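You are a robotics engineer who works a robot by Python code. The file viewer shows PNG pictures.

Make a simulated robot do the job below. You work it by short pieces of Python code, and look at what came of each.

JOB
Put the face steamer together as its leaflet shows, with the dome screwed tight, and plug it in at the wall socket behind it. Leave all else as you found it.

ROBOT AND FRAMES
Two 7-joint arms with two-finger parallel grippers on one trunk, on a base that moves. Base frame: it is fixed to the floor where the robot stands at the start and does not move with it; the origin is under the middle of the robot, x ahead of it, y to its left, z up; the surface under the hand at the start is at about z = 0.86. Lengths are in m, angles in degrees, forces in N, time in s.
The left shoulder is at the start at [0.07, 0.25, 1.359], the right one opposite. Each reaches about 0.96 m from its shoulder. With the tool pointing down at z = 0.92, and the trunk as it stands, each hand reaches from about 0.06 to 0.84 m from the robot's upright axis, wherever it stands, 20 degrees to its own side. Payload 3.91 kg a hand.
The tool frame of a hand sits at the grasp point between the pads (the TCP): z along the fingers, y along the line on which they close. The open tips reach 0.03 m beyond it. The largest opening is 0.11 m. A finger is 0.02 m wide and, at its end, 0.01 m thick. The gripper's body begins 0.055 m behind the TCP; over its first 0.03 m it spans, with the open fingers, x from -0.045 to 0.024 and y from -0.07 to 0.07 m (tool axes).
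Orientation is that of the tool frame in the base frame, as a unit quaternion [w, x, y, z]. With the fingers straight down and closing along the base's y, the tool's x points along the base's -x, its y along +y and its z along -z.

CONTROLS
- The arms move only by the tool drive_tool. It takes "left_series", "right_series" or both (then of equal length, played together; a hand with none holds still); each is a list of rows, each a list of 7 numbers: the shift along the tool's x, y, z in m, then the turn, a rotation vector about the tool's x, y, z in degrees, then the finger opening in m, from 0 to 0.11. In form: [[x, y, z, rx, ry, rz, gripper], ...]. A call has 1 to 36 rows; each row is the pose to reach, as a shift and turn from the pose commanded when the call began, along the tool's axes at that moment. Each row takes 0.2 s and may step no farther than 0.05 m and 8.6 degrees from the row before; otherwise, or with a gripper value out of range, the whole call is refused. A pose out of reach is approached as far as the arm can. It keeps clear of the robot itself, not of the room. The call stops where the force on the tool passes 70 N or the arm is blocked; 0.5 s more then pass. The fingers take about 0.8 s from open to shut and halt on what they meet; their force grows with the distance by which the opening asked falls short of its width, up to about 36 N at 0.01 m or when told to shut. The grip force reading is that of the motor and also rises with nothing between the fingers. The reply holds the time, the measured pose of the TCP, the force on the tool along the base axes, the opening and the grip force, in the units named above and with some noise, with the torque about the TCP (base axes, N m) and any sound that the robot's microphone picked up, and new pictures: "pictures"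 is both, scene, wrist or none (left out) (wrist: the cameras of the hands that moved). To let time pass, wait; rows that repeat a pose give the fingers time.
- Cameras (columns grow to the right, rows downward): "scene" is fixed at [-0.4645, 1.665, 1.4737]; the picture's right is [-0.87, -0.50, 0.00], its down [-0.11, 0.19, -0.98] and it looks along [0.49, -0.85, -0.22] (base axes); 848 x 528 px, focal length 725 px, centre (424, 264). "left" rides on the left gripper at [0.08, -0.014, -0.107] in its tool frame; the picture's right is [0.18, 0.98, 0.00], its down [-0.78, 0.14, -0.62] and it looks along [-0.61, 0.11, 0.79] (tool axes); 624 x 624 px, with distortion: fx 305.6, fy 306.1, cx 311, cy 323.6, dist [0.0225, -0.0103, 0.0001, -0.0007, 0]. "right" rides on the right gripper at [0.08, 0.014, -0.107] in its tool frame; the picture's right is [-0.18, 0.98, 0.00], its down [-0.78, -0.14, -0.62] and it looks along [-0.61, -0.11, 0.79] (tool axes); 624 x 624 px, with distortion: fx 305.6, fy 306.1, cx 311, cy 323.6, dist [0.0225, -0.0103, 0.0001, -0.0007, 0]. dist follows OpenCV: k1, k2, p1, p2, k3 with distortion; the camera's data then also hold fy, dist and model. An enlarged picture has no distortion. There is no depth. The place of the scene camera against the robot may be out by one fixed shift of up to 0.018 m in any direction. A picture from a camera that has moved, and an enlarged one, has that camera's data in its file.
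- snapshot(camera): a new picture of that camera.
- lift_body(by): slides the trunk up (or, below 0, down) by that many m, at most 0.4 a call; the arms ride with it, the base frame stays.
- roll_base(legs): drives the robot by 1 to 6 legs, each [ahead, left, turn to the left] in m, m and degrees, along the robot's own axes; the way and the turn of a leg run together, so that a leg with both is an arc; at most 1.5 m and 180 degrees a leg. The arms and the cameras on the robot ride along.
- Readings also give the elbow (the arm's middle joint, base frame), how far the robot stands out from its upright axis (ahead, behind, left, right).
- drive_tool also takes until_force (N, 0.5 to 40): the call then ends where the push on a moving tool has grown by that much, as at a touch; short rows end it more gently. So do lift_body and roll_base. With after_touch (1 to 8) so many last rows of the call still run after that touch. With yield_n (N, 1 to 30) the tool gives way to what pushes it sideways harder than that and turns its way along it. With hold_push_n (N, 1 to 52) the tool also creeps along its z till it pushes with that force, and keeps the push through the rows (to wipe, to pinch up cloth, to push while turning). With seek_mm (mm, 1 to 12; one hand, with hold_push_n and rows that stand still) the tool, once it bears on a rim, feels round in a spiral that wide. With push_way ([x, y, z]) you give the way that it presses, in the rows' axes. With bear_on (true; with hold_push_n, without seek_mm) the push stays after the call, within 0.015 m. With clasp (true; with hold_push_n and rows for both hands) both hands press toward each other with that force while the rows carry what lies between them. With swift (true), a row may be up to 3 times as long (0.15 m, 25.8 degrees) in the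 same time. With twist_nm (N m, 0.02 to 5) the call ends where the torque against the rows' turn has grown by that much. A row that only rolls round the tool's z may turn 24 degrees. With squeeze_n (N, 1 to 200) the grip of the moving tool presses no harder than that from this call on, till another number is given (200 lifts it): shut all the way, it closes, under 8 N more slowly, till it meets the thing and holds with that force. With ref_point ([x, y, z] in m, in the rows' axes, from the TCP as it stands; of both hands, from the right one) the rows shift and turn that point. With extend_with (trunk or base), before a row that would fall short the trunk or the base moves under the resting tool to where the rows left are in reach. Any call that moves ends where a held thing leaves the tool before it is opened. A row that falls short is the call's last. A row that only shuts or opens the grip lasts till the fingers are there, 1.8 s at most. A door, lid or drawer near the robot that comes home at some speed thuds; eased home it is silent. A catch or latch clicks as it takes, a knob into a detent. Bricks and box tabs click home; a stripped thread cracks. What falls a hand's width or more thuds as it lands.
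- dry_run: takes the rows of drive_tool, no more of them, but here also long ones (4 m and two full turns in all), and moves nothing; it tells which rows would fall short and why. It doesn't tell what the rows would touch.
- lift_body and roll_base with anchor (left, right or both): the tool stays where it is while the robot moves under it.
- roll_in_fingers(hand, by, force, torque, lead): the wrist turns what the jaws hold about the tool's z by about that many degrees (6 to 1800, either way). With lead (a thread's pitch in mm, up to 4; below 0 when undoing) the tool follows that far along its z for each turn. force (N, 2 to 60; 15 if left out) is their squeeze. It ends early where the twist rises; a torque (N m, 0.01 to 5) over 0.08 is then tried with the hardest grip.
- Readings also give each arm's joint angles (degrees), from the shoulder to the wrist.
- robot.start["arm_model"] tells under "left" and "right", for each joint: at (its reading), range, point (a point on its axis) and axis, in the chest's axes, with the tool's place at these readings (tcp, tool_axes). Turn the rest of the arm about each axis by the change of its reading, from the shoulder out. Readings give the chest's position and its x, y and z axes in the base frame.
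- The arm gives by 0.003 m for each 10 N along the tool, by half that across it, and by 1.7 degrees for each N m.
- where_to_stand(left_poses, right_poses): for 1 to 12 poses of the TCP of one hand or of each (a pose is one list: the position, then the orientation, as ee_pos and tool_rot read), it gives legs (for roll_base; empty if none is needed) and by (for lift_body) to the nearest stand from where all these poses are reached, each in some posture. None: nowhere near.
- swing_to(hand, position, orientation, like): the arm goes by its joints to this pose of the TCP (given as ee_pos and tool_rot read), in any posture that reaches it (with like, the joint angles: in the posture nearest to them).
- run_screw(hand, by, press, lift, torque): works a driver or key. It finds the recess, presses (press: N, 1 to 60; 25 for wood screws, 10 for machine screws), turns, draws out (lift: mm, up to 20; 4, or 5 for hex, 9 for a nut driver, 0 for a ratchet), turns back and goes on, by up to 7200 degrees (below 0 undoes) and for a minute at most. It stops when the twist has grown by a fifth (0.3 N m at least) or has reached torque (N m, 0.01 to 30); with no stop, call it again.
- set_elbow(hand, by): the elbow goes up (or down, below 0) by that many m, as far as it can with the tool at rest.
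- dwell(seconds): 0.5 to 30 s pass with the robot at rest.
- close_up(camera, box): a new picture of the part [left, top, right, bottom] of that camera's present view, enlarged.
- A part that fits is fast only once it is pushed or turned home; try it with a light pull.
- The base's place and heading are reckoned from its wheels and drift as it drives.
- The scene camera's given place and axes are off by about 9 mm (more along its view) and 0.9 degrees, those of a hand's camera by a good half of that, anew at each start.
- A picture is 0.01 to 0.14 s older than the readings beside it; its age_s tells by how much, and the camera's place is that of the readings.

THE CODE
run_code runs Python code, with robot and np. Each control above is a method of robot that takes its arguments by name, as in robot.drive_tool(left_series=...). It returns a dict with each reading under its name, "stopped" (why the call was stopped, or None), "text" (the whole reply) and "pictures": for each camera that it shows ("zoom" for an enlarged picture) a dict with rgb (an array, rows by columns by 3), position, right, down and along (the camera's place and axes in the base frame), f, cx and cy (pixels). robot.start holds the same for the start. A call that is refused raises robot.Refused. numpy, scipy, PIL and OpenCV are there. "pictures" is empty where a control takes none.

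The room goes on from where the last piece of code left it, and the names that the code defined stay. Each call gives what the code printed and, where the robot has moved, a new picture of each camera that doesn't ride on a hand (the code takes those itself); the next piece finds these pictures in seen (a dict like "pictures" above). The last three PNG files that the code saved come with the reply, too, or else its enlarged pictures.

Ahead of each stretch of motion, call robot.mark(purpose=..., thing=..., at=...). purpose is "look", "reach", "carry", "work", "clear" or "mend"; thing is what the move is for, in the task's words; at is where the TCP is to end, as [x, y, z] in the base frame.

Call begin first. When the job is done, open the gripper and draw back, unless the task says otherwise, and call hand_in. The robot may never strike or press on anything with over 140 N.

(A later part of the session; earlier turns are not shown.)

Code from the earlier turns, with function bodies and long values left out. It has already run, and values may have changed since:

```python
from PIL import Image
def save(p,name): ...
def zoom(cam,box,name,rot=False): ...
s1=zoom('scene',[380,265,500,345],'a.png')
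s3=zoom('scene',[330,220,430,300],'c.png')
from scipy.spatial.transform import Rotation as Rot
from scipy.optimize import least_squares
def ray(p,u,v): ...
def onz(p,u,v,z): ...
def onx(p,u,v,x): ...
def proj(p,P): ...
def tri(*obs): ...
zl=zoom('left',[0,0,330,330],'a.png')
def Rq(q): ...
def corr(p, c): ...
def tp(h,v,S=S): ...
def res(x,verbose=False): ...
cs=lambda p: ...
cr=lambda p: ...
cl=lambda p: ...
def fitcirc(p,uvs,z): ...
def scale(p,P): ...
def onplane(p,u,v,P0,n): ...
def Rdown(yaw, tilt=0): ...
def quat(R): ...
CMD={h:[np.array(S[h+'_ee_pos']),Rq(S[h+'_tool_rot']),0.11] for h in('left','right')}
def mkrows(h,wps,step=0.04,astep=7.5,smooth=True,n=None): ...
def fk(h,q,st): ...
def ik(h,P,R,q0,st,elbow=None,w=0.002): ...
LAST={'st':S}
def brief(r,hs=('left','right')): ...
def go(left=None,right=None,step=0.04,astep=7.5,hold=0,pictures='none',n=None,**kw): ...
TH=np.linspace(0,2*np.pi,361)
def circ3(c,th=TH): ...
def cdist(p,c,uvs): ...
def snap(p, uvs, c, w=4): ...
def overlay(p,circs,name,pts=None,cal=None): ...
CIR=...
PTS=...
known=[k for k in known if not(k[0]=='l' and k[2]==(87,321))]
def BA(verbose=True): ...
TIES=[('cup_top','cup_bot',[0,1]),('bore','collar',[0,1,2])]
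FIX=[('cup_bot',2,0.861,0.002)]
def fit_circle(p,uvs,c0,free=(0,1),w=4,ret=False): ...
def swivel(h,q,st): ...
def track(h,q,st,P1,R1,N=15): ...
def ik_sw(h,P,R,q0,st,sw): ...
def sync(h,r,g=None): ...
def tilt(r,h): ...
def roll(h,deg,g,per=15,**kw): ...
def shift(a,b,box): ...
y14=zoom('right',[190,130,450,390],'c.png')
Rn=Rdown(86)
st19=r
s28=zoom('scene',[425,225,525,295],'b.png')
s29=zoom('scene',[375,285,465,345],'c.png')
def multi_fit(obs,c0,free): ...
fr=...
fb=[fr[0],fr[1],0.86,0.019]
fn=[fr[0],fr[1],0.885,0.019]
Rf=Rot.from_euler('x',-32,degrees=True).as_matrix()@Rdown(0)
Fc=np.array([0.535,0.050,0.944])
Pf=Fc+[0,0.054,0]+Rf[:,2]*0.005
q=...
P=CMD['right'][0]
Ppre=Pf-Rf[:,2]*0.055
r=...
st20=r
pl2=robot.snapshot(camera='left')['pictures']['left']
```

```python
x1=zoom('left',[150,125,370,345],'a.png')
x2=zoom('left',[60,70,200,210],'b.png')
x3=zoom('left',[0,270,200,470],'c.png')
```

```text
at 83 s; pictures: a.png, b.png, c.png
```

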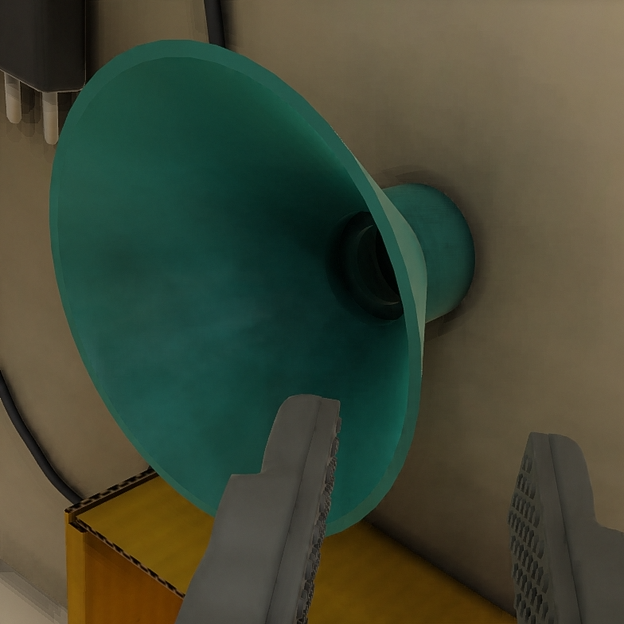

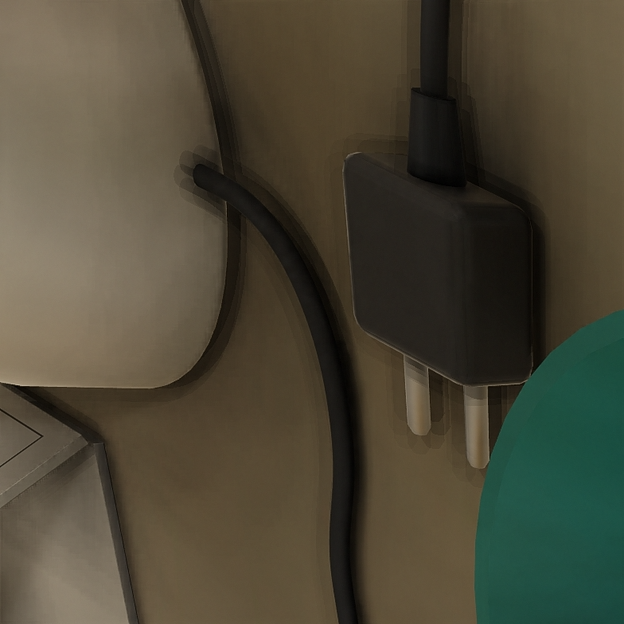

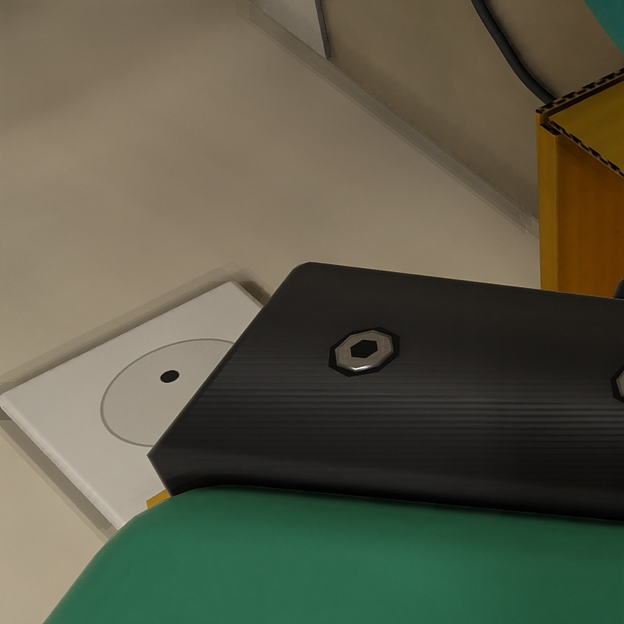

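```python
PTS['pin1']+= [('l',x2,(420,431)),('r',y14,(146,442))]
PTS['pin2']+= [('l',x2,(478,463)),('r',y14,(138,472))]
PTS['bFRt']+= [('l',x1,(66,510))]
PTS['hole_r']=[('l',x3,(170,376)),('s',s3,(395,241))]
PTS['plate_br']=[('l',x3,(230,282)),('s',s3,(437,311))]
c0=[0.5355,0.05,0.944,0.056]
CIR['frim']=(c0,[('l',x1,snap(cl(x1),[(49,200),(185,39),(100,70),(290,87),(62,300),(120,428),(200,530),(375,505),(412,435)],c0,5)),('l',zl,[(38,2),(100,78),(180,138),(255,157),(320,135),(362,80),(378,10)]),('s',s29,snap(cs(s29),[(172,172),(533,166),(350,121),(350,218),(240,133),(470,132)],c0,3))])
c1=[0.5355,0.05,0.86,0.0192]
CIR['fbot']=(c1,[('l',x1,snap(cl(x1),[(474,258),(420,184),(455,207),(460,301)],c1,4)),('s',s29,snap(cs(s29),[(358,448),(320,444),(398,443),(297,429),(419,427)],c1,2))])
TIES+=[('frim','fbot',[0,1])]; FIX+=[('fbot',2,0.86,0.0015)]
wl=st20['left_width']/2
known+=[('l',x1,(340,401),tp('left',[.01,-wl,.03],st20)),('l',x1,(530,433),tp('left',[.01,wl,.03],st20))]
PT=BA()
overlay(cl(x1),[CIR['frim'][0],CIR['fbot'][0]],'a.png',pts=np.array([tp('left',[a,b,.03],st20) for a in(-.01,.01) for b in (-wl,wl)]))
```

```text
knob [ 0.4299 -0.3634  0.8974]
neck [ 0.5176 -0.3772  0.9254]
dome [ 0.471  -0.5938  0.9302]
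honey [ 0.4106 -0.4769  0.8764]
pin1 [ 0.5425 -0.1209  0.8695]
pin2 [ 0.5444 -0.1021  0.8693]
bFLt [0.6536 0.1928 0.9378]
bFLb [0.653 0.193 0.861]
bFRt [ 0.6311 -0.024   0.9362]
bFRb [ 0.6322 -0.0239  0.8607]
lA [ 0.612  -0.6959  0.9838]
lB [ 0.5786 -0.6392  0.9205]
leaf [ 0.586 -0.276  0.862]
hole_r [ 0.7993 -0.1675  1.0091]
plate_br [ 0.7965 -0.1974  0.9698]
   cup_top r [-0.7  0.6 -0.3 -0.6 -0.9 -0.2  5.5 -0.5]
   cup_top s [ 2.4 -1.4 -0.2  0.7]
cup_top [ 0.6893 -0.221   0.9167  0.0277]
   cup_bot r [ 1.1 -0.8 -0.3  0.2 -0.1]
cup_bot [ 0.6892 -0.221   0.8611  0.0276]
   bore r [-0.2 -0.3 -0.6  1.  -0.5  0.4]
   bore r [ 0.3  0.1 -0.6 -0.1  0.3  0.1]
bore [ 0.496  -0.2475  0.9406  0.0288]
   collar r [-0.   0.3 -0.  -0.4 -0.1]
   collar r [ 0.6  0.3  0.  -1.9  0.9]
   collar s [-0.7  1.9 -2. ]
collar [ 0.4961 -0.2475  0.9406  0.034 ]
   frim l [ -0.6   0.9  -0.2   1.1  -0.5   0.4 -15.6   0.3  -0.2]
   frim l [ 0.4  1.8  1.3  0.4 -0.8 -2.  -0.6]
   frim s [-0.1 -0.5  1.7 -0.4  0.2 -0.1]
frim [0.5364 0.0486 0.9441 0.0558]
   fbot l [ 0.9 -1.4  0.3  4.7]
   fbot s [-0.7 -0.7 -0.5 -0.4 -1. ]
fbot [0.5364 0.0485 0.8593 0.0191]
[[-0.0047 -0.0013 -0.0056  0.0046 -0.0022  0.0025]
 [ 0.0048 -0.0006 -0.0062  0.0039  0.0001 -0.0025]
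 [-0.0055 -0.0111 -0.0055  0.0008 -0.0116  0.0116]] 25.0955243710302
at 83 s; pictures: a.png
```

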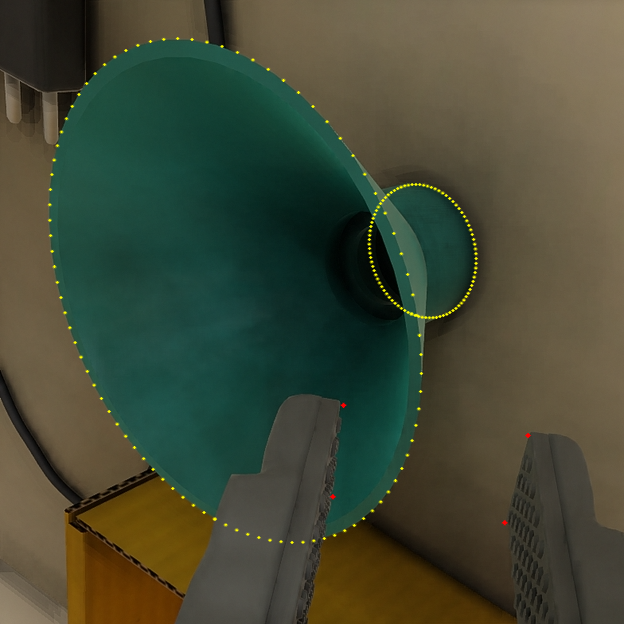

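```python
ri=fit_circle(cl(x1),[(58,210),(185,57),(408,380),(290,103),(120,414)],CIR['frim'][0],(3,),w=0)
rm=(ri[3]+0.0558)/2-0.0005
Pf=np.array([0.5364,0.0486+rm,0.9441])+Rf[:,2]*0.005
err=np.array(st20['left_ee_pos'])-CMD['left'][0]; print(Pf,err)
Pc=Pf-err*0.7
r=go(left=[(Pc-Rf[:,2]*0.025,Rf,0.024),(Pc,Rf,0.018)],step=0.02)
print('err',np.array(r['left_ee_pos'])-Pf, Rf.T@(np.array(r['left_ee_pos'])-Pf),Rot.from_matrix(Rq(r['left_tool_rot'])@Rf.T).as_rotvec(degrees=True))
x4=zoom('left',[130,150,400,420],'a.png'); st21=r
overlay(cl(x4),[CIR['frim'][0],CIR['fbot'][0]],'a.png')
```

```text
code17:7: RuntimeWarning: invalid value encountered in divide
  t=Q[(i+1)%360]-Q[(i-1)%360]; t/=np.linalg.norm(t,axis=1)[:,None]
  fit [0.5364 0.0486 0.9441 0.0527] res [-0.   0.5 -0.  -1.8  1.4]
[0.5364 0.0997 0.9399] [ 0.0003  0.0029 -0.0005]
t 83.7 stopped None
left pos [0.5351, 0.097, 0.941] rot [0.0, -0.004, 0.961, -0.275] F [0.6, 0.2, -0.3] M [0.0, 0.0, -0.02] w 0.0182 g 0.1 
   q [41.4, 34.8, -74.6, 85.6, 76.9, -50.5, 39.1] elbow [0.2993, 0.4635, 1.2217]
{"left joints allow a turn about the tool's z of": [210.0, -140.0], 'trunk travel left (down, up)': [-0.907, 0.033], 'robot x, y, heading': [0.0004, 0.0029, 0.0], 'stands out': [0.611, 0.29, 0.543, 0.655], 'chest position': [0.0051, -0.0008, 1.4725]}
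err [-0.0013 -0.0027  0.0011] [ 0.0013 -0.0029  0.0005] [0.062  0.1264 0.4408]
at 84 s; pictures: scene, a.png
```

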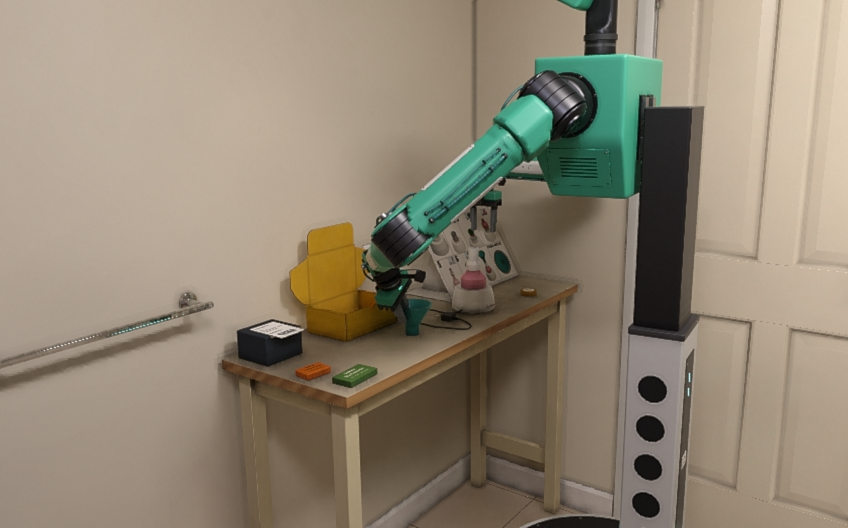

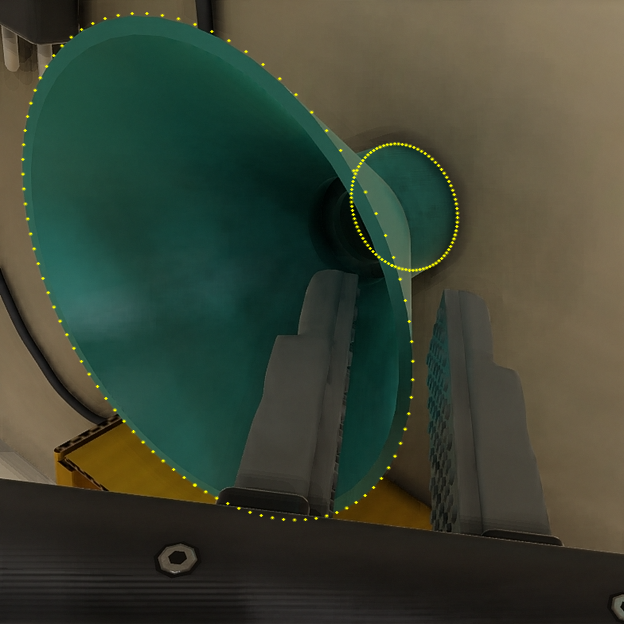

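```python
Pc=CMD['left'][0]+Rf@np.array([-0.001,0.0024,0])
r=go(left=[(Pc,Rf,0.010)],n=2)
print('err',Rf.T@(np.array(r['left_ee_pos'])-Pf))
r=go(left=[(Pc,Rf,0.0)],squeeze_n=200,hold=1)
print('err',Rf.T@(np.array(r['left_ee_pos'])-Pf),Rot.from_matrix(Rq(r['left_tool_rot'])@Rf.T).as_rotvec(degrees=True))
x5=zoom('left',[130,150,400,420],'a.png'); st22=r
overlay(cl(x5),[CIR['frim'][0],CIR['fbot'][0]],'a.png')
s31=zoom('scene',[375,275,475,345],'b.png'); overlay(cs(s31),[CIR['frim'][0],CIR['fbot'][0]],'b.png')
```

```text
t 84.3 stopped None
left pos [0.538, 0.0989, 0.9383] rot [0.001, -0.003, 0.961, -0.278] F [-0.1, 1.0, 0.7] M [-0.01, -0.02, -0.01] w 0.0102 g 0.0 
   q [41.2, 34.8, -74.4, 85.1, 77.5, -50.1, 38.2] elbow [0.2974, 0.4604, 1.22]
{"left joints allow a turn about the tool's z of": [210.0, -140.0], 'trunk travel left (down, up)': [-0.907, 0.033], 'robot x, y, heading': [0.0004, 0.0029, 0.0], 'stands out': [0.611, 0.29, 0.543, 0.654], 'chest position': [0.0051, -0.0006, 1.4725]}
err [-0.0016  0.0002  0.0017]
t 85.1 stopped None
left pos [0.5365, 0.1004, 0.9396] rot [0.0, -0.003, 0.96, -0.279] F [-1.2, 0.5, 1.7] M [-0.11, 0.02, -0.04] w 0.0026 g 35.8 
   q [41.2, 34.8, -74.3, 85.1, 77.8, -50.1, 37.9] elbow [0.2967, 0.4623, 1.2186]
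{"left joints allow a turn about the tool's z of": [210.0, -140.0], 'trunk travel left (down, up)': [-0.907, 0.033], 'robot x, y, heading': [0.0004, 0.0029, 0.0], 'stands out': [0.61, 0.29, 0.544, 0.654], 'chest position': [0.0046, -0.0007, 1.4725]}
err [-0.0001  0.0007 -0.0002] [-0.4104  0.0948  0.3305]
at 85 s; pictures: scene, a.png, b.png
```

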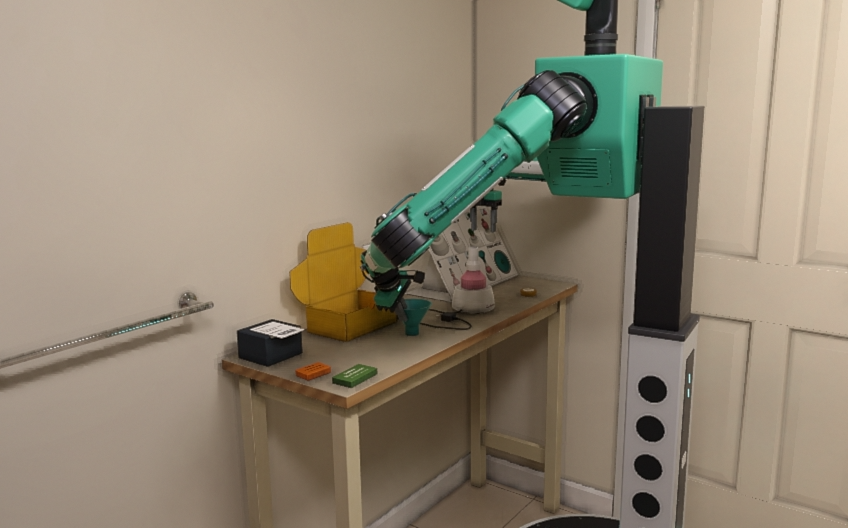

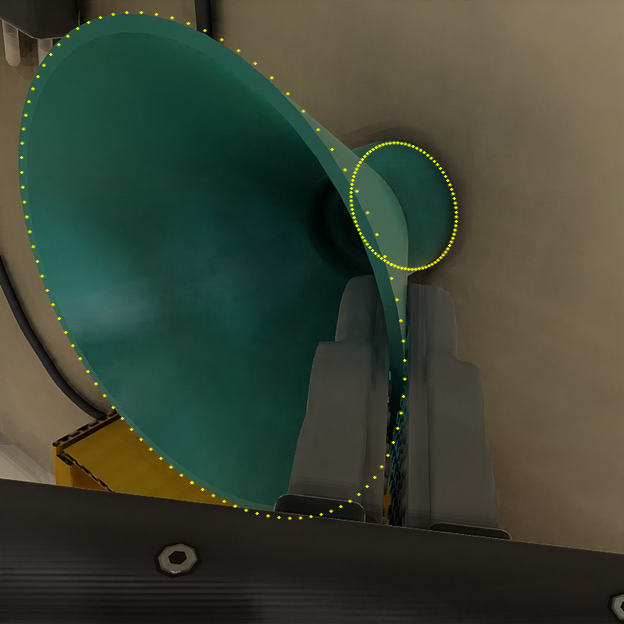

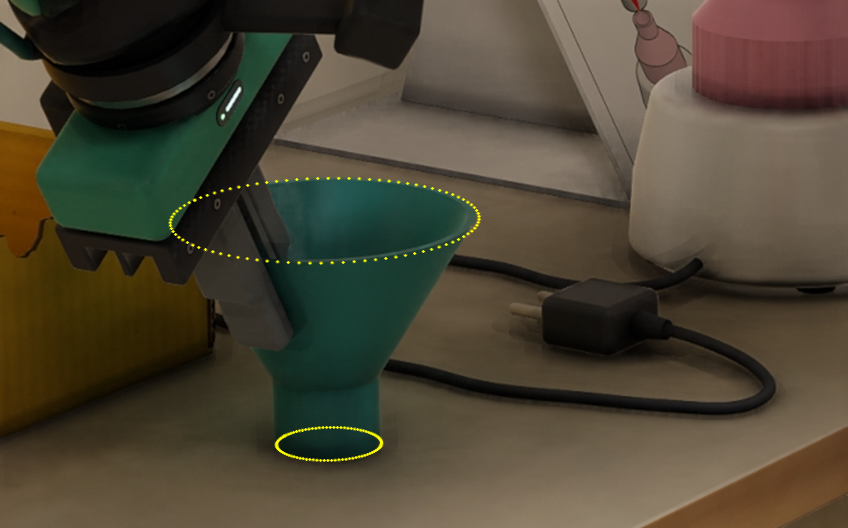

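```python
Ph=np.array([0.4985,-0.2503+0.0518,1.141])
robot.mark(purpose='carry',thing='teal mask',at=[float(Ph[0]),float(Ph[1]),1.103])
P=CMD['left'][0]
r=go(left=[(P+[-0.002,-0.004,0.05],Rf,0),([0.512,-0.07,1.155],Rf,0),(Ph+[0.001,0.025,0.014],Rf,0),(Ph,Rf,0)],step=0.034)
print(Rot.from_matrix(Rq(r['left_tool_rot'])@Rf.T).as_rotvec(degrees=True))
x6=zoom('left',[130,150,400,420],'a.png'); st23=r
s32=zoom('scene',[420,195,530,275],'b.png')
pr2=robot.snapshot(camera='right')['pictures']['right']; save(pr2,'c.png')
```

```text
t 88.3 stopped None
left pos [0.4984, -0.2003, 1.1401] rot [0.0, 0.001, 0.961, -0.275] F [-0.2, 0.2, -0.5] M [0.02, 0.0, 0.0] w 0.0025 g 35.9 
   q [57.1, 4.2, -76.8, 90.0, 62.8, -67.2, 78.4] elbow [0.41, 0.2587, 1.2562]
{"left joints allow a turn about the tool's z of": [260.0, -110.0], 'trunk travel left (down, up)': [-0.907, 0.033], 'robot x, y, heading': [0.0004, 0.0029, 0.0], 'stands out': [0.611, 0.29, 0.324, 0.655], 'chest position': [0.0063, -0.0017, 1.4707]}
[ 0.062  -0.0316 -0.1102]
at 88 s; pictures: scene, a.png, b.png, c.png
```

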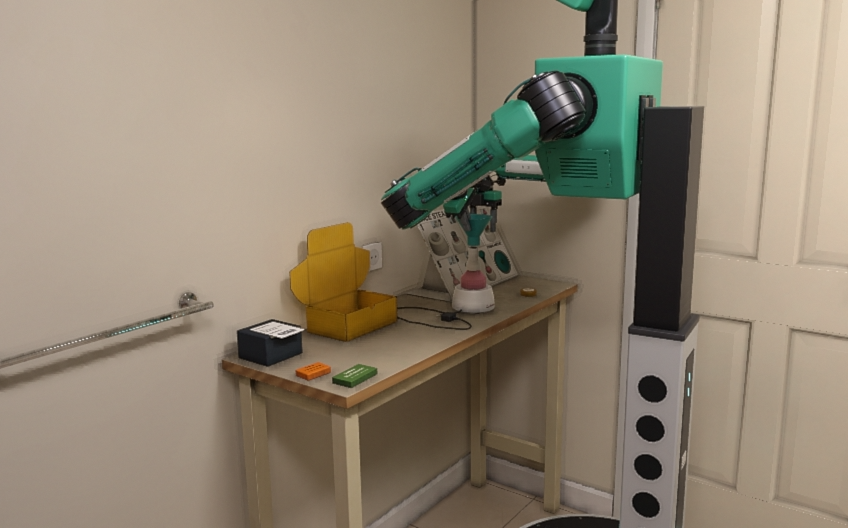

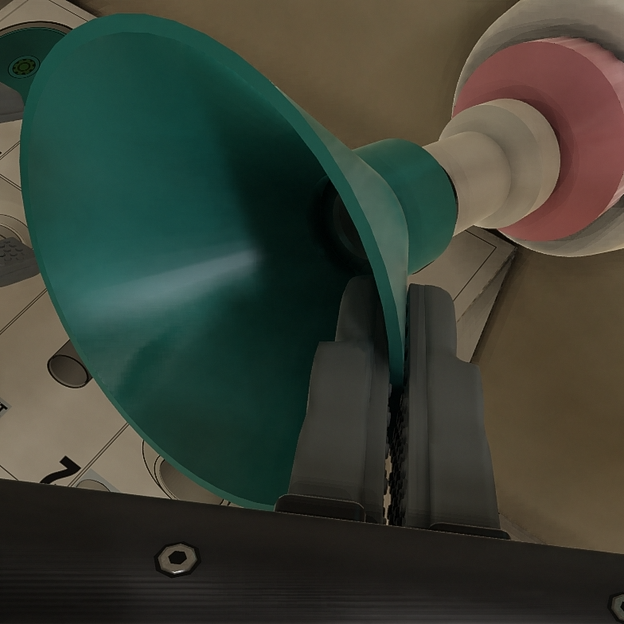

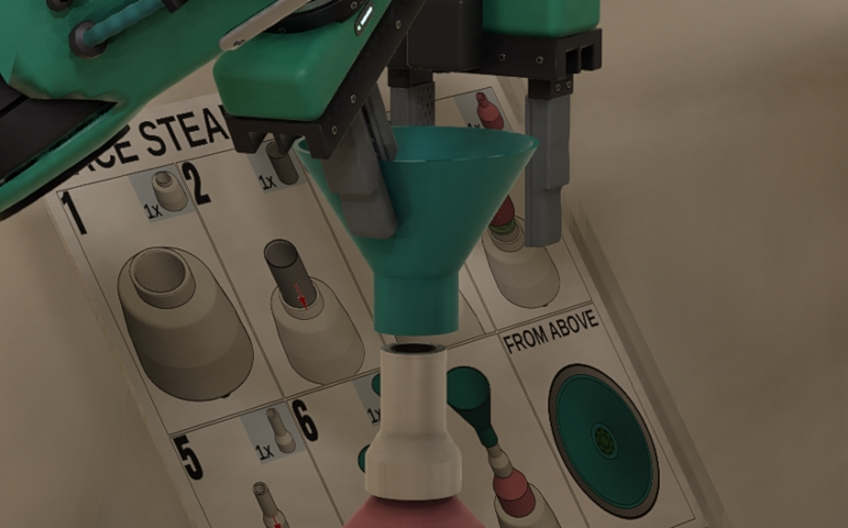

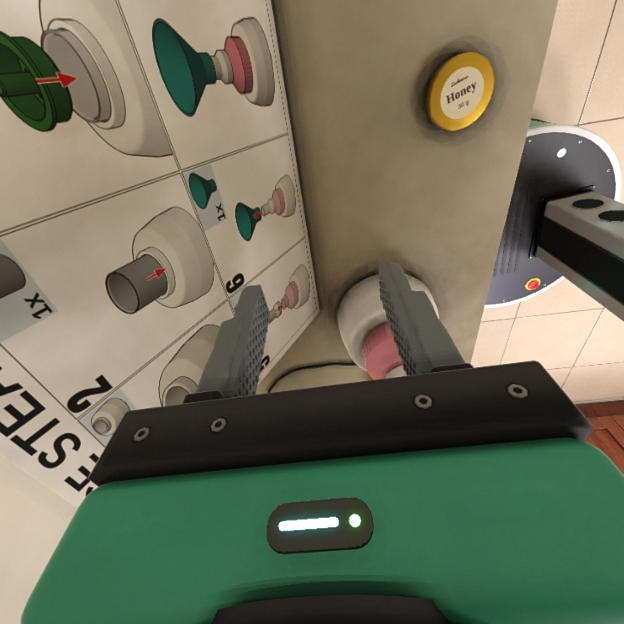

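```python
x7=zoom('left',[270,150,420,290],'a.png')
s33=zoom('scene',[445,205,505,265],'b.png')
```

```text
at 88 s; pictures: a.png, b.png
```

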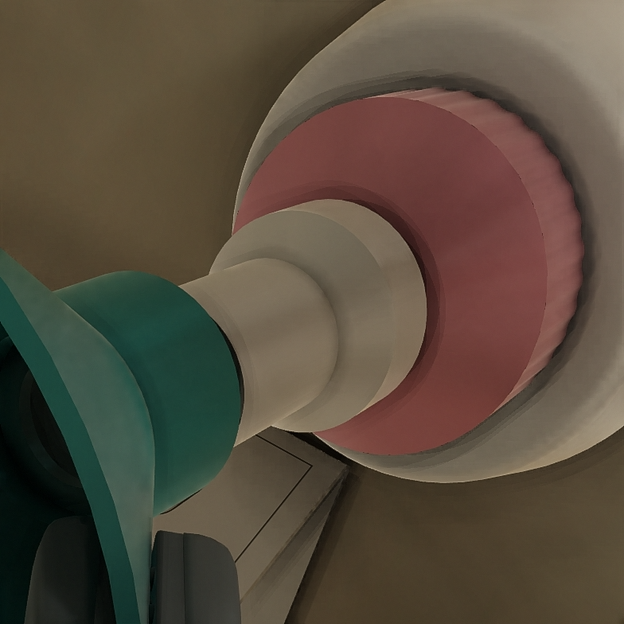

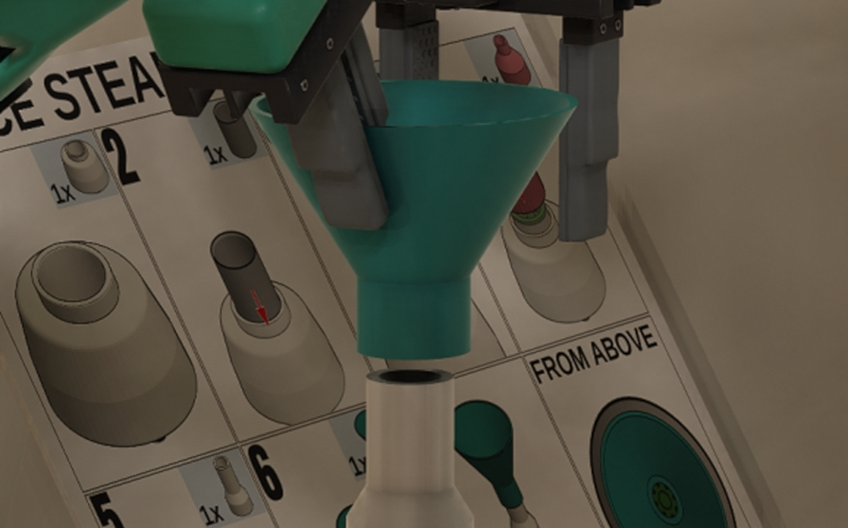

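```python
def circg(c,ax,h,r):
    ax=np.array([ax[0],ax[1],1.]);ax/=np.linalg.norm(ax); u=np.cross(ax,[1,0,0]);u/=np.linalg.norm(u); v=np.cross(ax,u)
    return np.array(c)+ax*h+r*(np.cos(TH)[:,None]*u+np.sin(TH)[:,None]*v)
def cd3(p,C,uvs):
    Q=proj(p,C); uvs=np.array(uvs,float)
    i=np.linalg.norm(uvs[:,None]-Q[None,:-1],axis=2).argmin(1)
    t=Q[(i+1)%360]-Q[(i-1)%360]; t/=np.linalg.norm(t,axis=1)[:,None]
    e=uvs-Q[i]; return e[:,0]*t[:,1]-e[:,1]*t[:,0]
def sh(p,d):
    q=dict(p); q['cx']=p['cx']+d[0]; q['cy']=p['cy']+d[1]; return q
L6,L7,S33=cl(x6),cl(x7),cs(s33)
def f(x,vb=False):
    fb,ax,nb,d=x[0:3],x[3:5],x[5:8],x[8:10]; Sx=sh(S33,d*1000)
    o=[cd3(L6,circg(fb,ax,0.0847,0.0558),[(20,160),(135,14),(60,42),(220,42),(40,275),(100,385),(170,463),(240,503)]),
       cd3(L7,circg(fb,ax,0,0.0191),[(130,271),(180,289),(220,332),(241,395),(232,452),(200,491)]),
       cd3(L7,circg(nb,[0,0],0,0.0218),[(335,199),(380,216),(415,255),(427,310),(413,365),(385,398)]),
       cd3(L7,circg(nb,[0,0],0.0653,0.015),[(228,335),(240,365),(244,400)]),
       cd3(L7,circg(nb,[0,0],-0.0225,0.0386),[(380,97),(300,127),(250,195),(400,454),(350,446),(470,435),(546,260),(480,130)])*0.5,
       cd3(Sx,circg(fb,ax,0,0.0191),[(357,351),(470,350),(414,360)]),
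       cd3(Sx,circg(fb,ax,0.0847,0.0558),[(578,102),(440,81),(440,126),(252,105)]),
       cd3(Sx,circg(nb,[0,0],0.0653,0.015),[(366,376),(455,376),(410,368),(410,384)]), d*1000/6]
    if vb:
        for e in o: print(e.round(1))
    return np.concatenate(o)
s=least_squares(f,[0.498,-0.251,1.058,0,0,0.499,-0.25,0.9825,0,0],x_scale=[.001]*3+[.01]*2+[.001]*5,loss='soft_l1'); f(s.x,True)
print('mask foot',s.x[:3],'tilt deg',np.degrees(s.x[3:5]),'neck top',s.x[5:8]+[0,0,0.0653],'d',s.x[8:]*1000)
FX=s.x.copy()
```

```text
[-0.7  0.6  0.8 -0.6 -2.6  0.5  0.   2.6]
[-1.6  0.6  0.7 -0.3 -0.2 -1.5]
[-0.4  0.6 -0.7  0.5  0.8 -0.4]
[0.2 1.  0.2]
[-1.2  0.8  3.6  2.1  3.9 -1.2 -1.8 -2.7]
[-0.6 -0.5  0.1]
[-1.6 -0.1  1.6  3.5]
[-1.8  0.7  0.9  0.5]
[-1.1  0.4]
mask foot [ 0.4952 -0.2509  1.0598] tilt deg [ 0.9298 -0.4236] neck top [ 0.496  -0.2511  1.0507] d [-6.3321  2.1606]
at 88 s; pictures: none, as the robot has not moved
```

```python
dR=Rot.from_rotvec(np.radians([-0.3,-0.7,0])).as_matrix()
print(dR@np.array([np.radians(0.93),np.radians(-0.42),1]))
foot=FX[:3]; v=np.array(st23['left_ee_pos'])-foot
Pn_=CMD['left'][0]+(dR@v-v)+[0.0009,-0.0002,-0.0065]
Rf2=dR@Rf
want=np.array(st23['left_ee_pos'])+(Pn_-CMD['left'][0])
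r=go(left=[(Pn_,Rf2,0)],n=2)
st24=r
Rm0=Rq(st23['left_tool_rot']); footT=Rm0.T@(foot-np.array(st23['left_ee_pos'])); axT=Rm0.T@np.array([FX[3],FX[4],1])
def maskpose(r):
    R=Rq(r['left_tool_rot']); return np.array(r['left_ee_pos'])+R@footT-(FX[5:8]+[0,0,0.0653]), np.degrees((R@axT)[:2])
print(maskpose(r))
x8=zoom('left',[270,150,420,290],'a.png')
s34=zoom('scene',[445,205,505,265],'b.png')
```

```text
[ 0.004  -0.0021  1.0001]
t 89.6 stopped None
left pos [0.4979, -0.2001, 1.1337] rot [0.006, 0.001, 0.961, -0.277] F [-0.9, -0.3, -0.5] M [0.02, -0.01, -0.01] w 0.0025 g 36.0 
   q [56.6, 4.4, -77.1, 90.0, 61.9, -66.6, 78.2] elbow [0.4069, 0.2607, 1.2541]
{"left joints allow a turn about the tool's z of": [260.0, -110.0], 'trunk travel left (down, up)': [-0.907, 0.033], 'robot x, y, heading': [0.0004, 0.0029, 0.0], 'stands out': [0.611, 0.29, 0.324, 0.656], 'chest position': [0.0063, -0.0021, 1.4707]}
(array([-0.0002,  0.0001,  0.0029]), array([ 0.27  , -0.2006]))
at 90 s; pictures: scene, a.png, b.png
```

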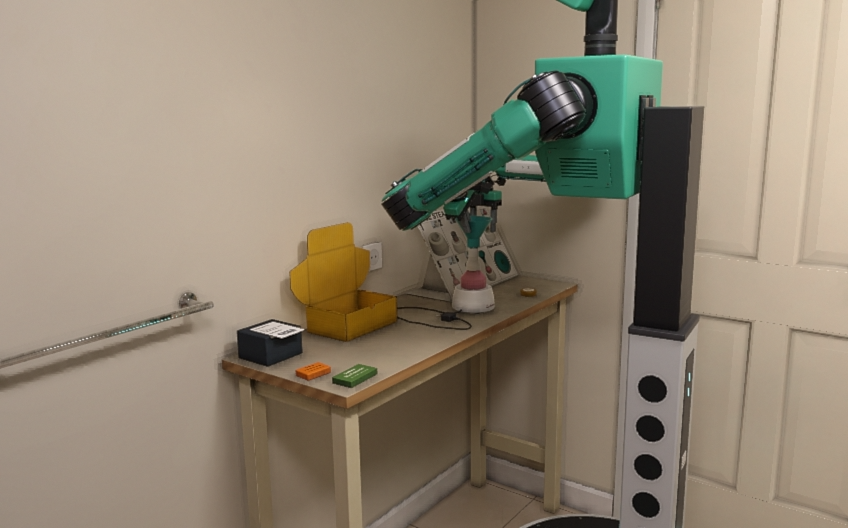

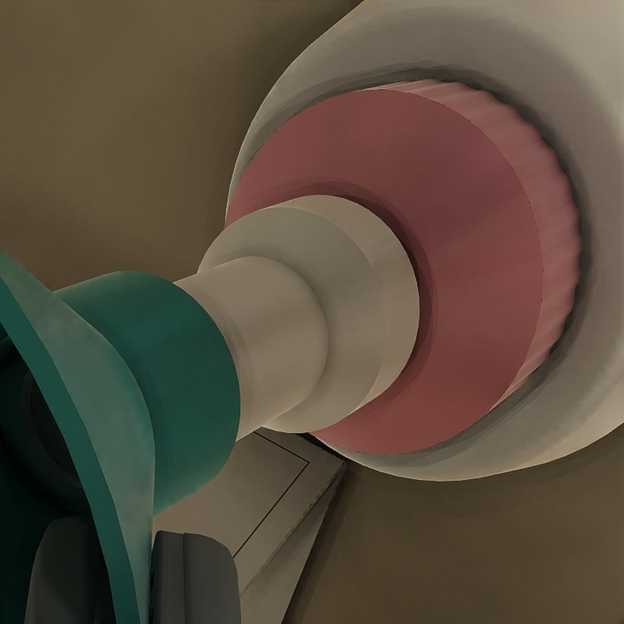

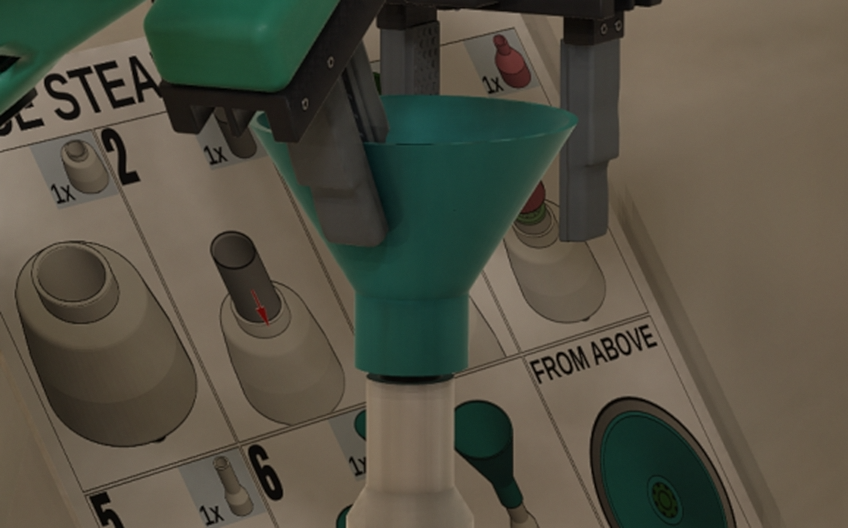

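```python
robot.mark(purpose='work',thing='teal mask',at=[0.498,-0.200,1.107])
way=[float(x) for x in CMD['left'][1].T@np.array([0,0,-1.])]
r=robot.drive_tool(left_series=[[0,0,0,0,0,0,0.0]]*4,hold_push_n=18,seek_mm=3,push_way=way,pictures='none'); sync('left',r,0); brief(r,('left',))
print(maskpose(r)); st25=r
x9=zoom('left',[130,150,400,420],'a.png')
s35=zoom('scene',[440,210,510,280],'b.png')
```

```text
t 107.3 stopped None
left pos [0.4969, -0.1997, 1.1135] rot [0.015, -0.032, 0.959, -0.283] F [-2.3, 3.8, 6.6] M [0.02, 0.16, -0.13] w 0.0025 g 35.7 
   q [53.2, 4.5, -76.5, 89.8, 56.9, -65.3, 81.4] elbow [0.3915, 0.2624, 1.235]
{"left joints allow a turn about the tool's z of": [270.0, -110.0], 'the left tool went since the first touch': [-0.0008, 0.0006, -0.0017], 'trunk travel left (down, up)': [-0.907, 0.033], 'robot x, y, heading': [0.0004, 0.0029, 0.0], 'stands out': [0.61, 0.29, 0.326, 0.655], 'chest position': [0.0039, -0.0014, 1.4709], 'heard': 'snap, pop'}
(array([ 0.0022, -0.0006, -0.0166]), array([0.3132, 0.5673]))
at 107 s; pictures: scene, a.png, b.png
```

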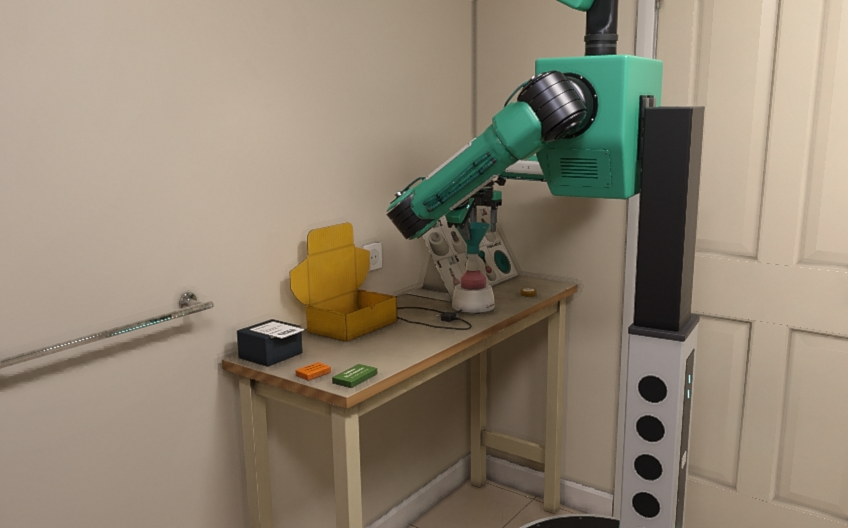

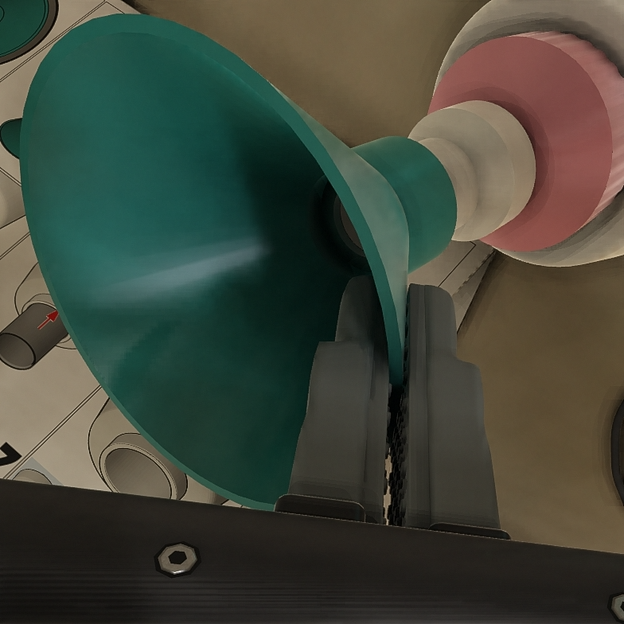

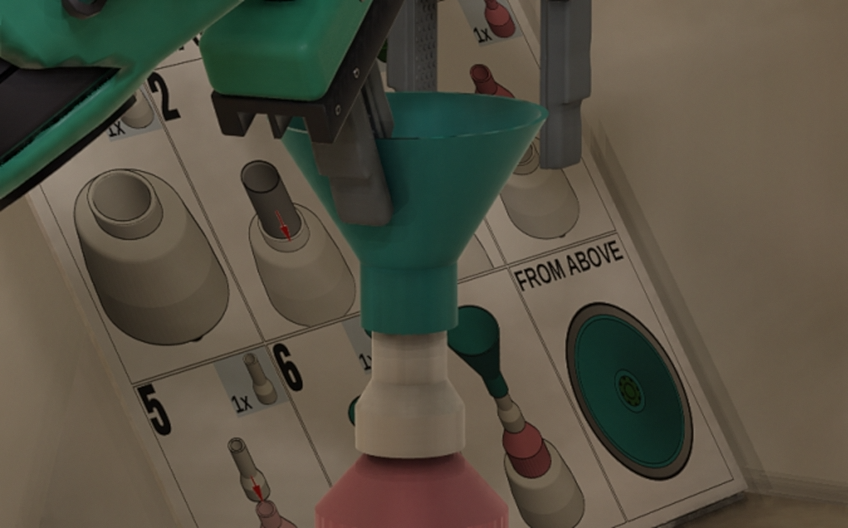

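```python
s36=zoom('scene',[425,225,525,295],'b.png')
A=s28['rgb'][180:528,290:540]; B=s36['rgb'][180:528,290:540]
Image.fromarray(np.hstack([A,B])).resize((1250,870),Image.LANCZOS).save('a.png')
print('neck foot',shift(s28,s36,(345,290,480,360)),'dome',shift(s28,s36,(300,370,525,500)))
print(st25['text'])
```

```text
neck foot [-0.23  0.01] dome [0.48 0.36]
t: 107.3
left_ee_pos: [0.4969, -0.1997, 1.1135]
left_tool_rot: [0.015, -0.032, 0.959, -0.283]
left_ft_force: [-2.3, 3.8, 6.6]
left_mean force: [-1.83, 2.3, 7.13]
left_moment: [0.02, 0.16, -0.13]
left_width: 0.0025
left_gripper_force: 35.7
left_joint angles: [53.2, 4.5, -76.5, 89.8, 56.9, -65.3, 81.4]
left_elbow: [0.3915, 0.2624, 1.235]
right_ee_pos: [0.5531, -0.4295, 1.097]
right_tool_rot: [-0.001, -0.684, 0.729, 0.001]
right_ft_force: [0.1, 0.7, 0.8]
right_mean force: [0.04, 0.01, 0.02]
right_moment: [-0.05, 0.0, -0.01]
right_width: 0.0601
right_gripper_force: 0.0
right_joint angles: [30.3, 54.3, -34.2, 96.6, -120.0, 94.6, 118.5]
right_elbow: [0.2082, -0.5691, 1.2697]
left joints allow a turn about the tool's z of: [270.0, -110.0]
the left tool went since the first touch: [-0.0008, 0.0006, -0.0017]
trunk travel left (down, up): [-0.907, 0.033]
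robot x, y, heading: [0.0004, 0.0029, 0.0]
stands out: [0.61, 0.29, 0.326, 0.655]
chest position: [0.0039, -0.0014, 1.4709]
chest axes: [[1.0, 0.0, -0.0029], [0.0, 1.0, 0.0012], [0.0029, -0.0012, 1.0]]
heard: snap, pop
at 107 s; pictures: b.png, a.png
```

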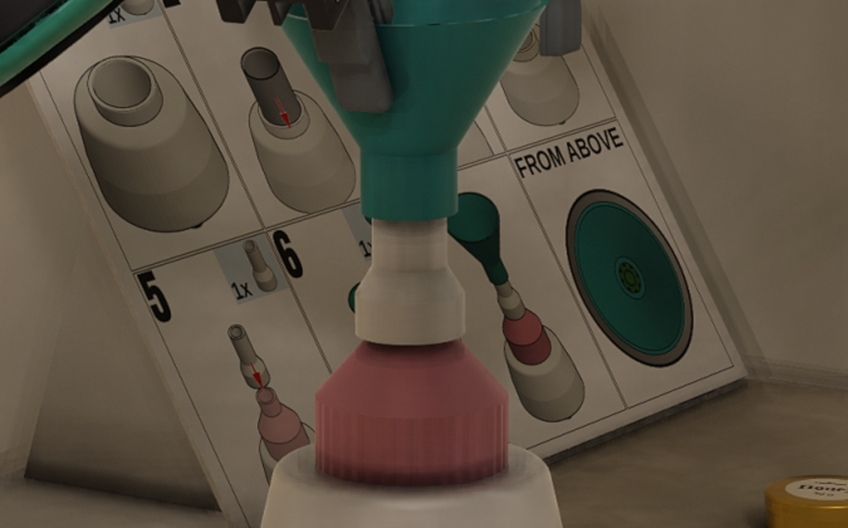

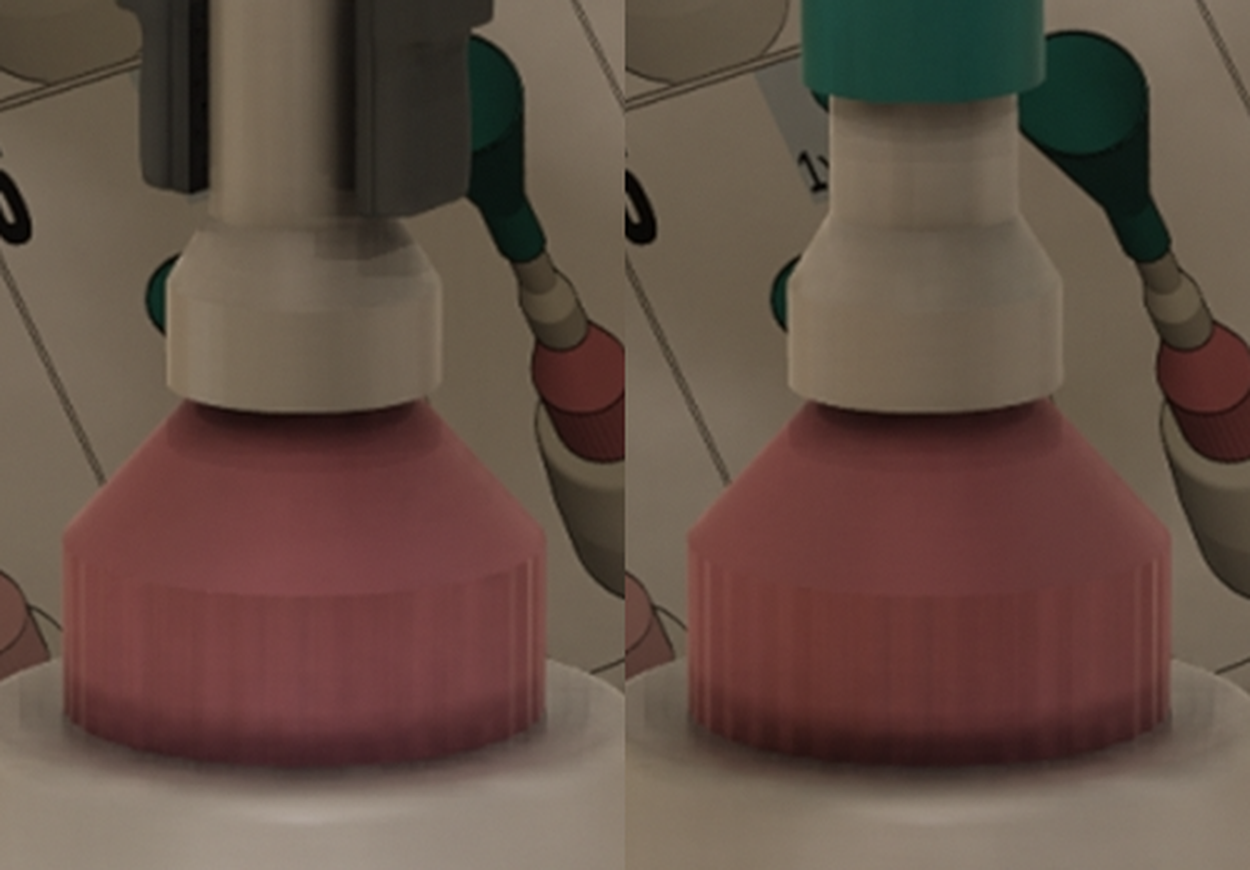

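```python
robot.mark(purpose='mend',thing='teal mask',at=[0.4965,-0.1995,1.115])
def nudge(h,d,g,n=2,hold=3,**kw):
    R=Rq(LAST['st'][h+'_tool_rot']); v=R.T@np.array(d,float)
    rows=[[*map(float,v*(i+1)/n),0,0,0,g] for i in range(n)]; rows+=[rows[-1]]*hold
    r=robot.drive_tool(**{h+'_series':rows},pictures='none',**kw); LAST['st']=r; sync(h,r,g); brief(r,(h,)); print('mean',r.get(h+'_mean force')); return r
LAST['st']=st25
r=nudge('left',[-0.0004,0.0,0.0038],0.0)
print(maskpose(r))
s37=zoom('scene',[425,225,525,295],'b.png')
A=s36['rgb'][130:400,320:500]; B=s37['rgb'][130:400,320:500]
Image.fromarray(np.hstack([A,B])).resize((1080,810),Image.LANCZOS).save('a.png')
```

```text
t 108.4 stopped None
left pos [0.4967, -0.2001, 1.1135] rot [0.014, -0.026, 0.959, -0.283] F [-0.5, 1.9, 0.4] M [0.17, 0.0, 0.01] w 0.0025 g 35.7 
   q [53.3, 4.5, -76.5, 89.9, 57.2, -65.3, 80.6] elbow [0.3956, 0.2606, 1.2357]
{"left joints allow a turn about the tool's z of": [270.0, -110.0], 'trunk travel left (down, up)': [-0.907, 0.033], 'robot x, y, heading': [0.0004, 0.0029, 0.0], 'stands out': [0.611, 0.29, 0.326, 0.656], 'chest position': [0.0057, -0.0019, 1.4709]}
mean [-0.24, 1.67, 0.43]
(array([ 0.0015, -0.001 , -0.0166]), array([0.2354, 0.5573]))
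at 108 s; pictures: scene, b.png, a.png
```

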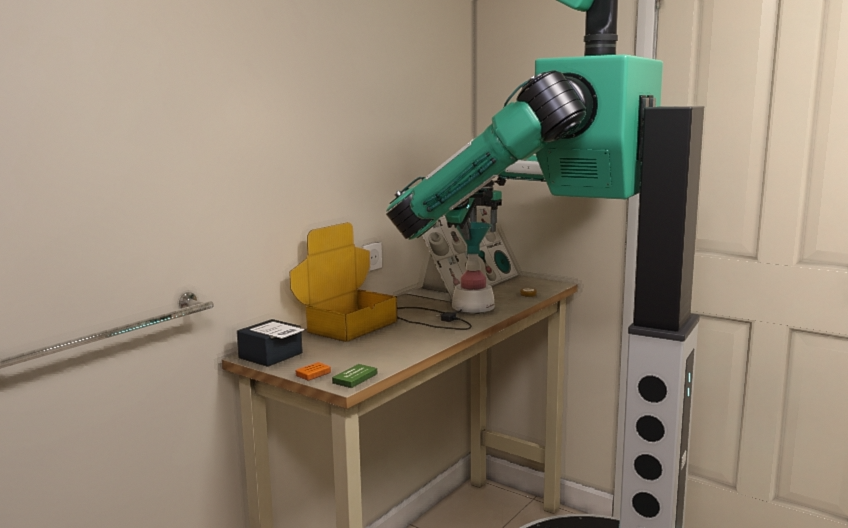

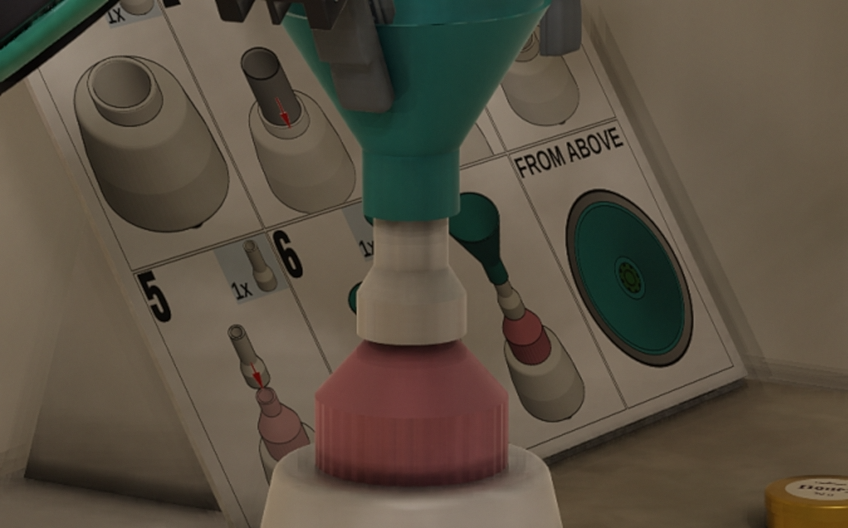

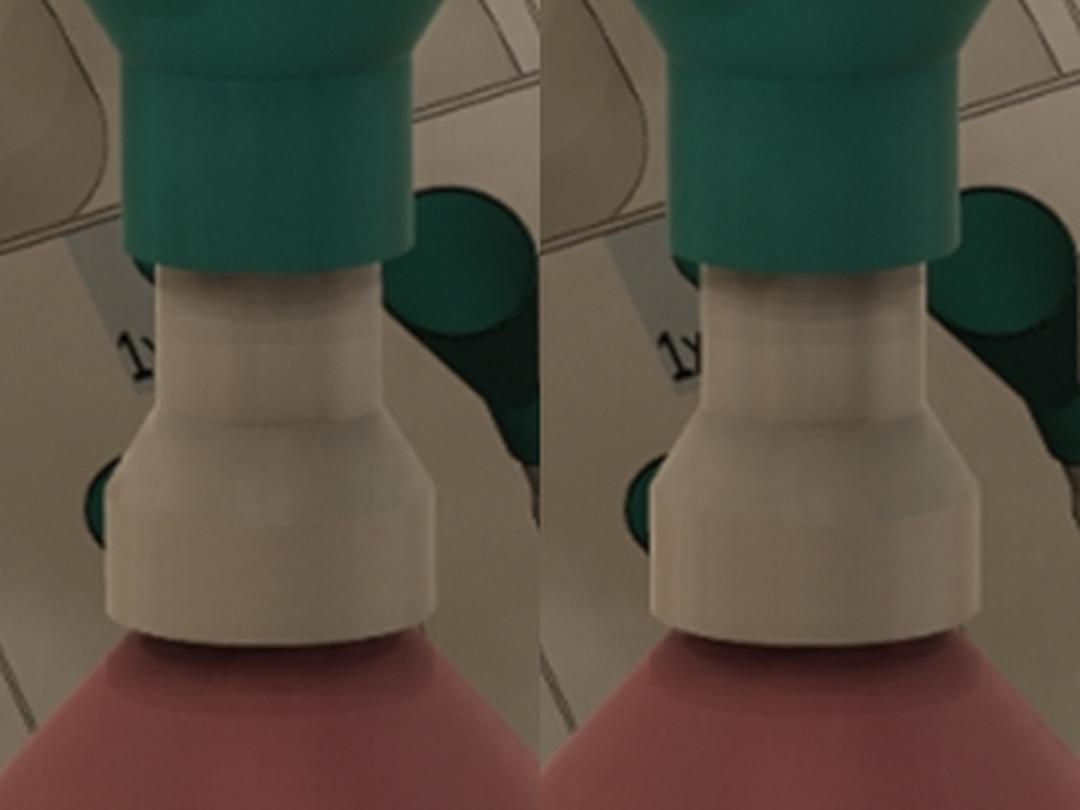

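```python
r=nudge('left',[0,0.0003,0.0022],0.0)
print(maskpose(r))
s38=zoom('scene',[425,225,525,295],'b.png')
A=s37['rgb'][130:400,320:500]; B=s38['rgb'][130:400,320:500]
Image.fromarray(np.hstack([A,B])).resize((1080,810),Image.LANCZOS).save('a.png')
```

```text
t 109.5 stopped None
left pos [0.496, -0.1991, 1.1158] rot [0.014, -0.026, 0.958, -0.284] F [-0.6, 0.9, -0.2] M [0.07, 0.04, -0.04] w 0.0025 g 36.1 
   q [53.3, 4.6, -76.3, 90.1, 57.4, -65.4, 80.6] elbow [0.3936, 0.2629, 1.237]
{"left joints allow a turn about the tool's z of": [270.0, -110.0], 'trunk travel left (down, up)': [-0.907, 0.033], 'robot x, y, heading': [0.0004, 0.0029, 0.0], 'stands out': [0.611, 0.29, 0.327, 0.656], 'chest position': [0.0058, -0.0021, 1.4709]}
mean [-0.74, 0.36, -0.71]
(array([ 0.0008, -0.0002, -0.0142]), array([0.2308, 0.6997]))
at 110 s; pictures: scene, b.png, a.png
```

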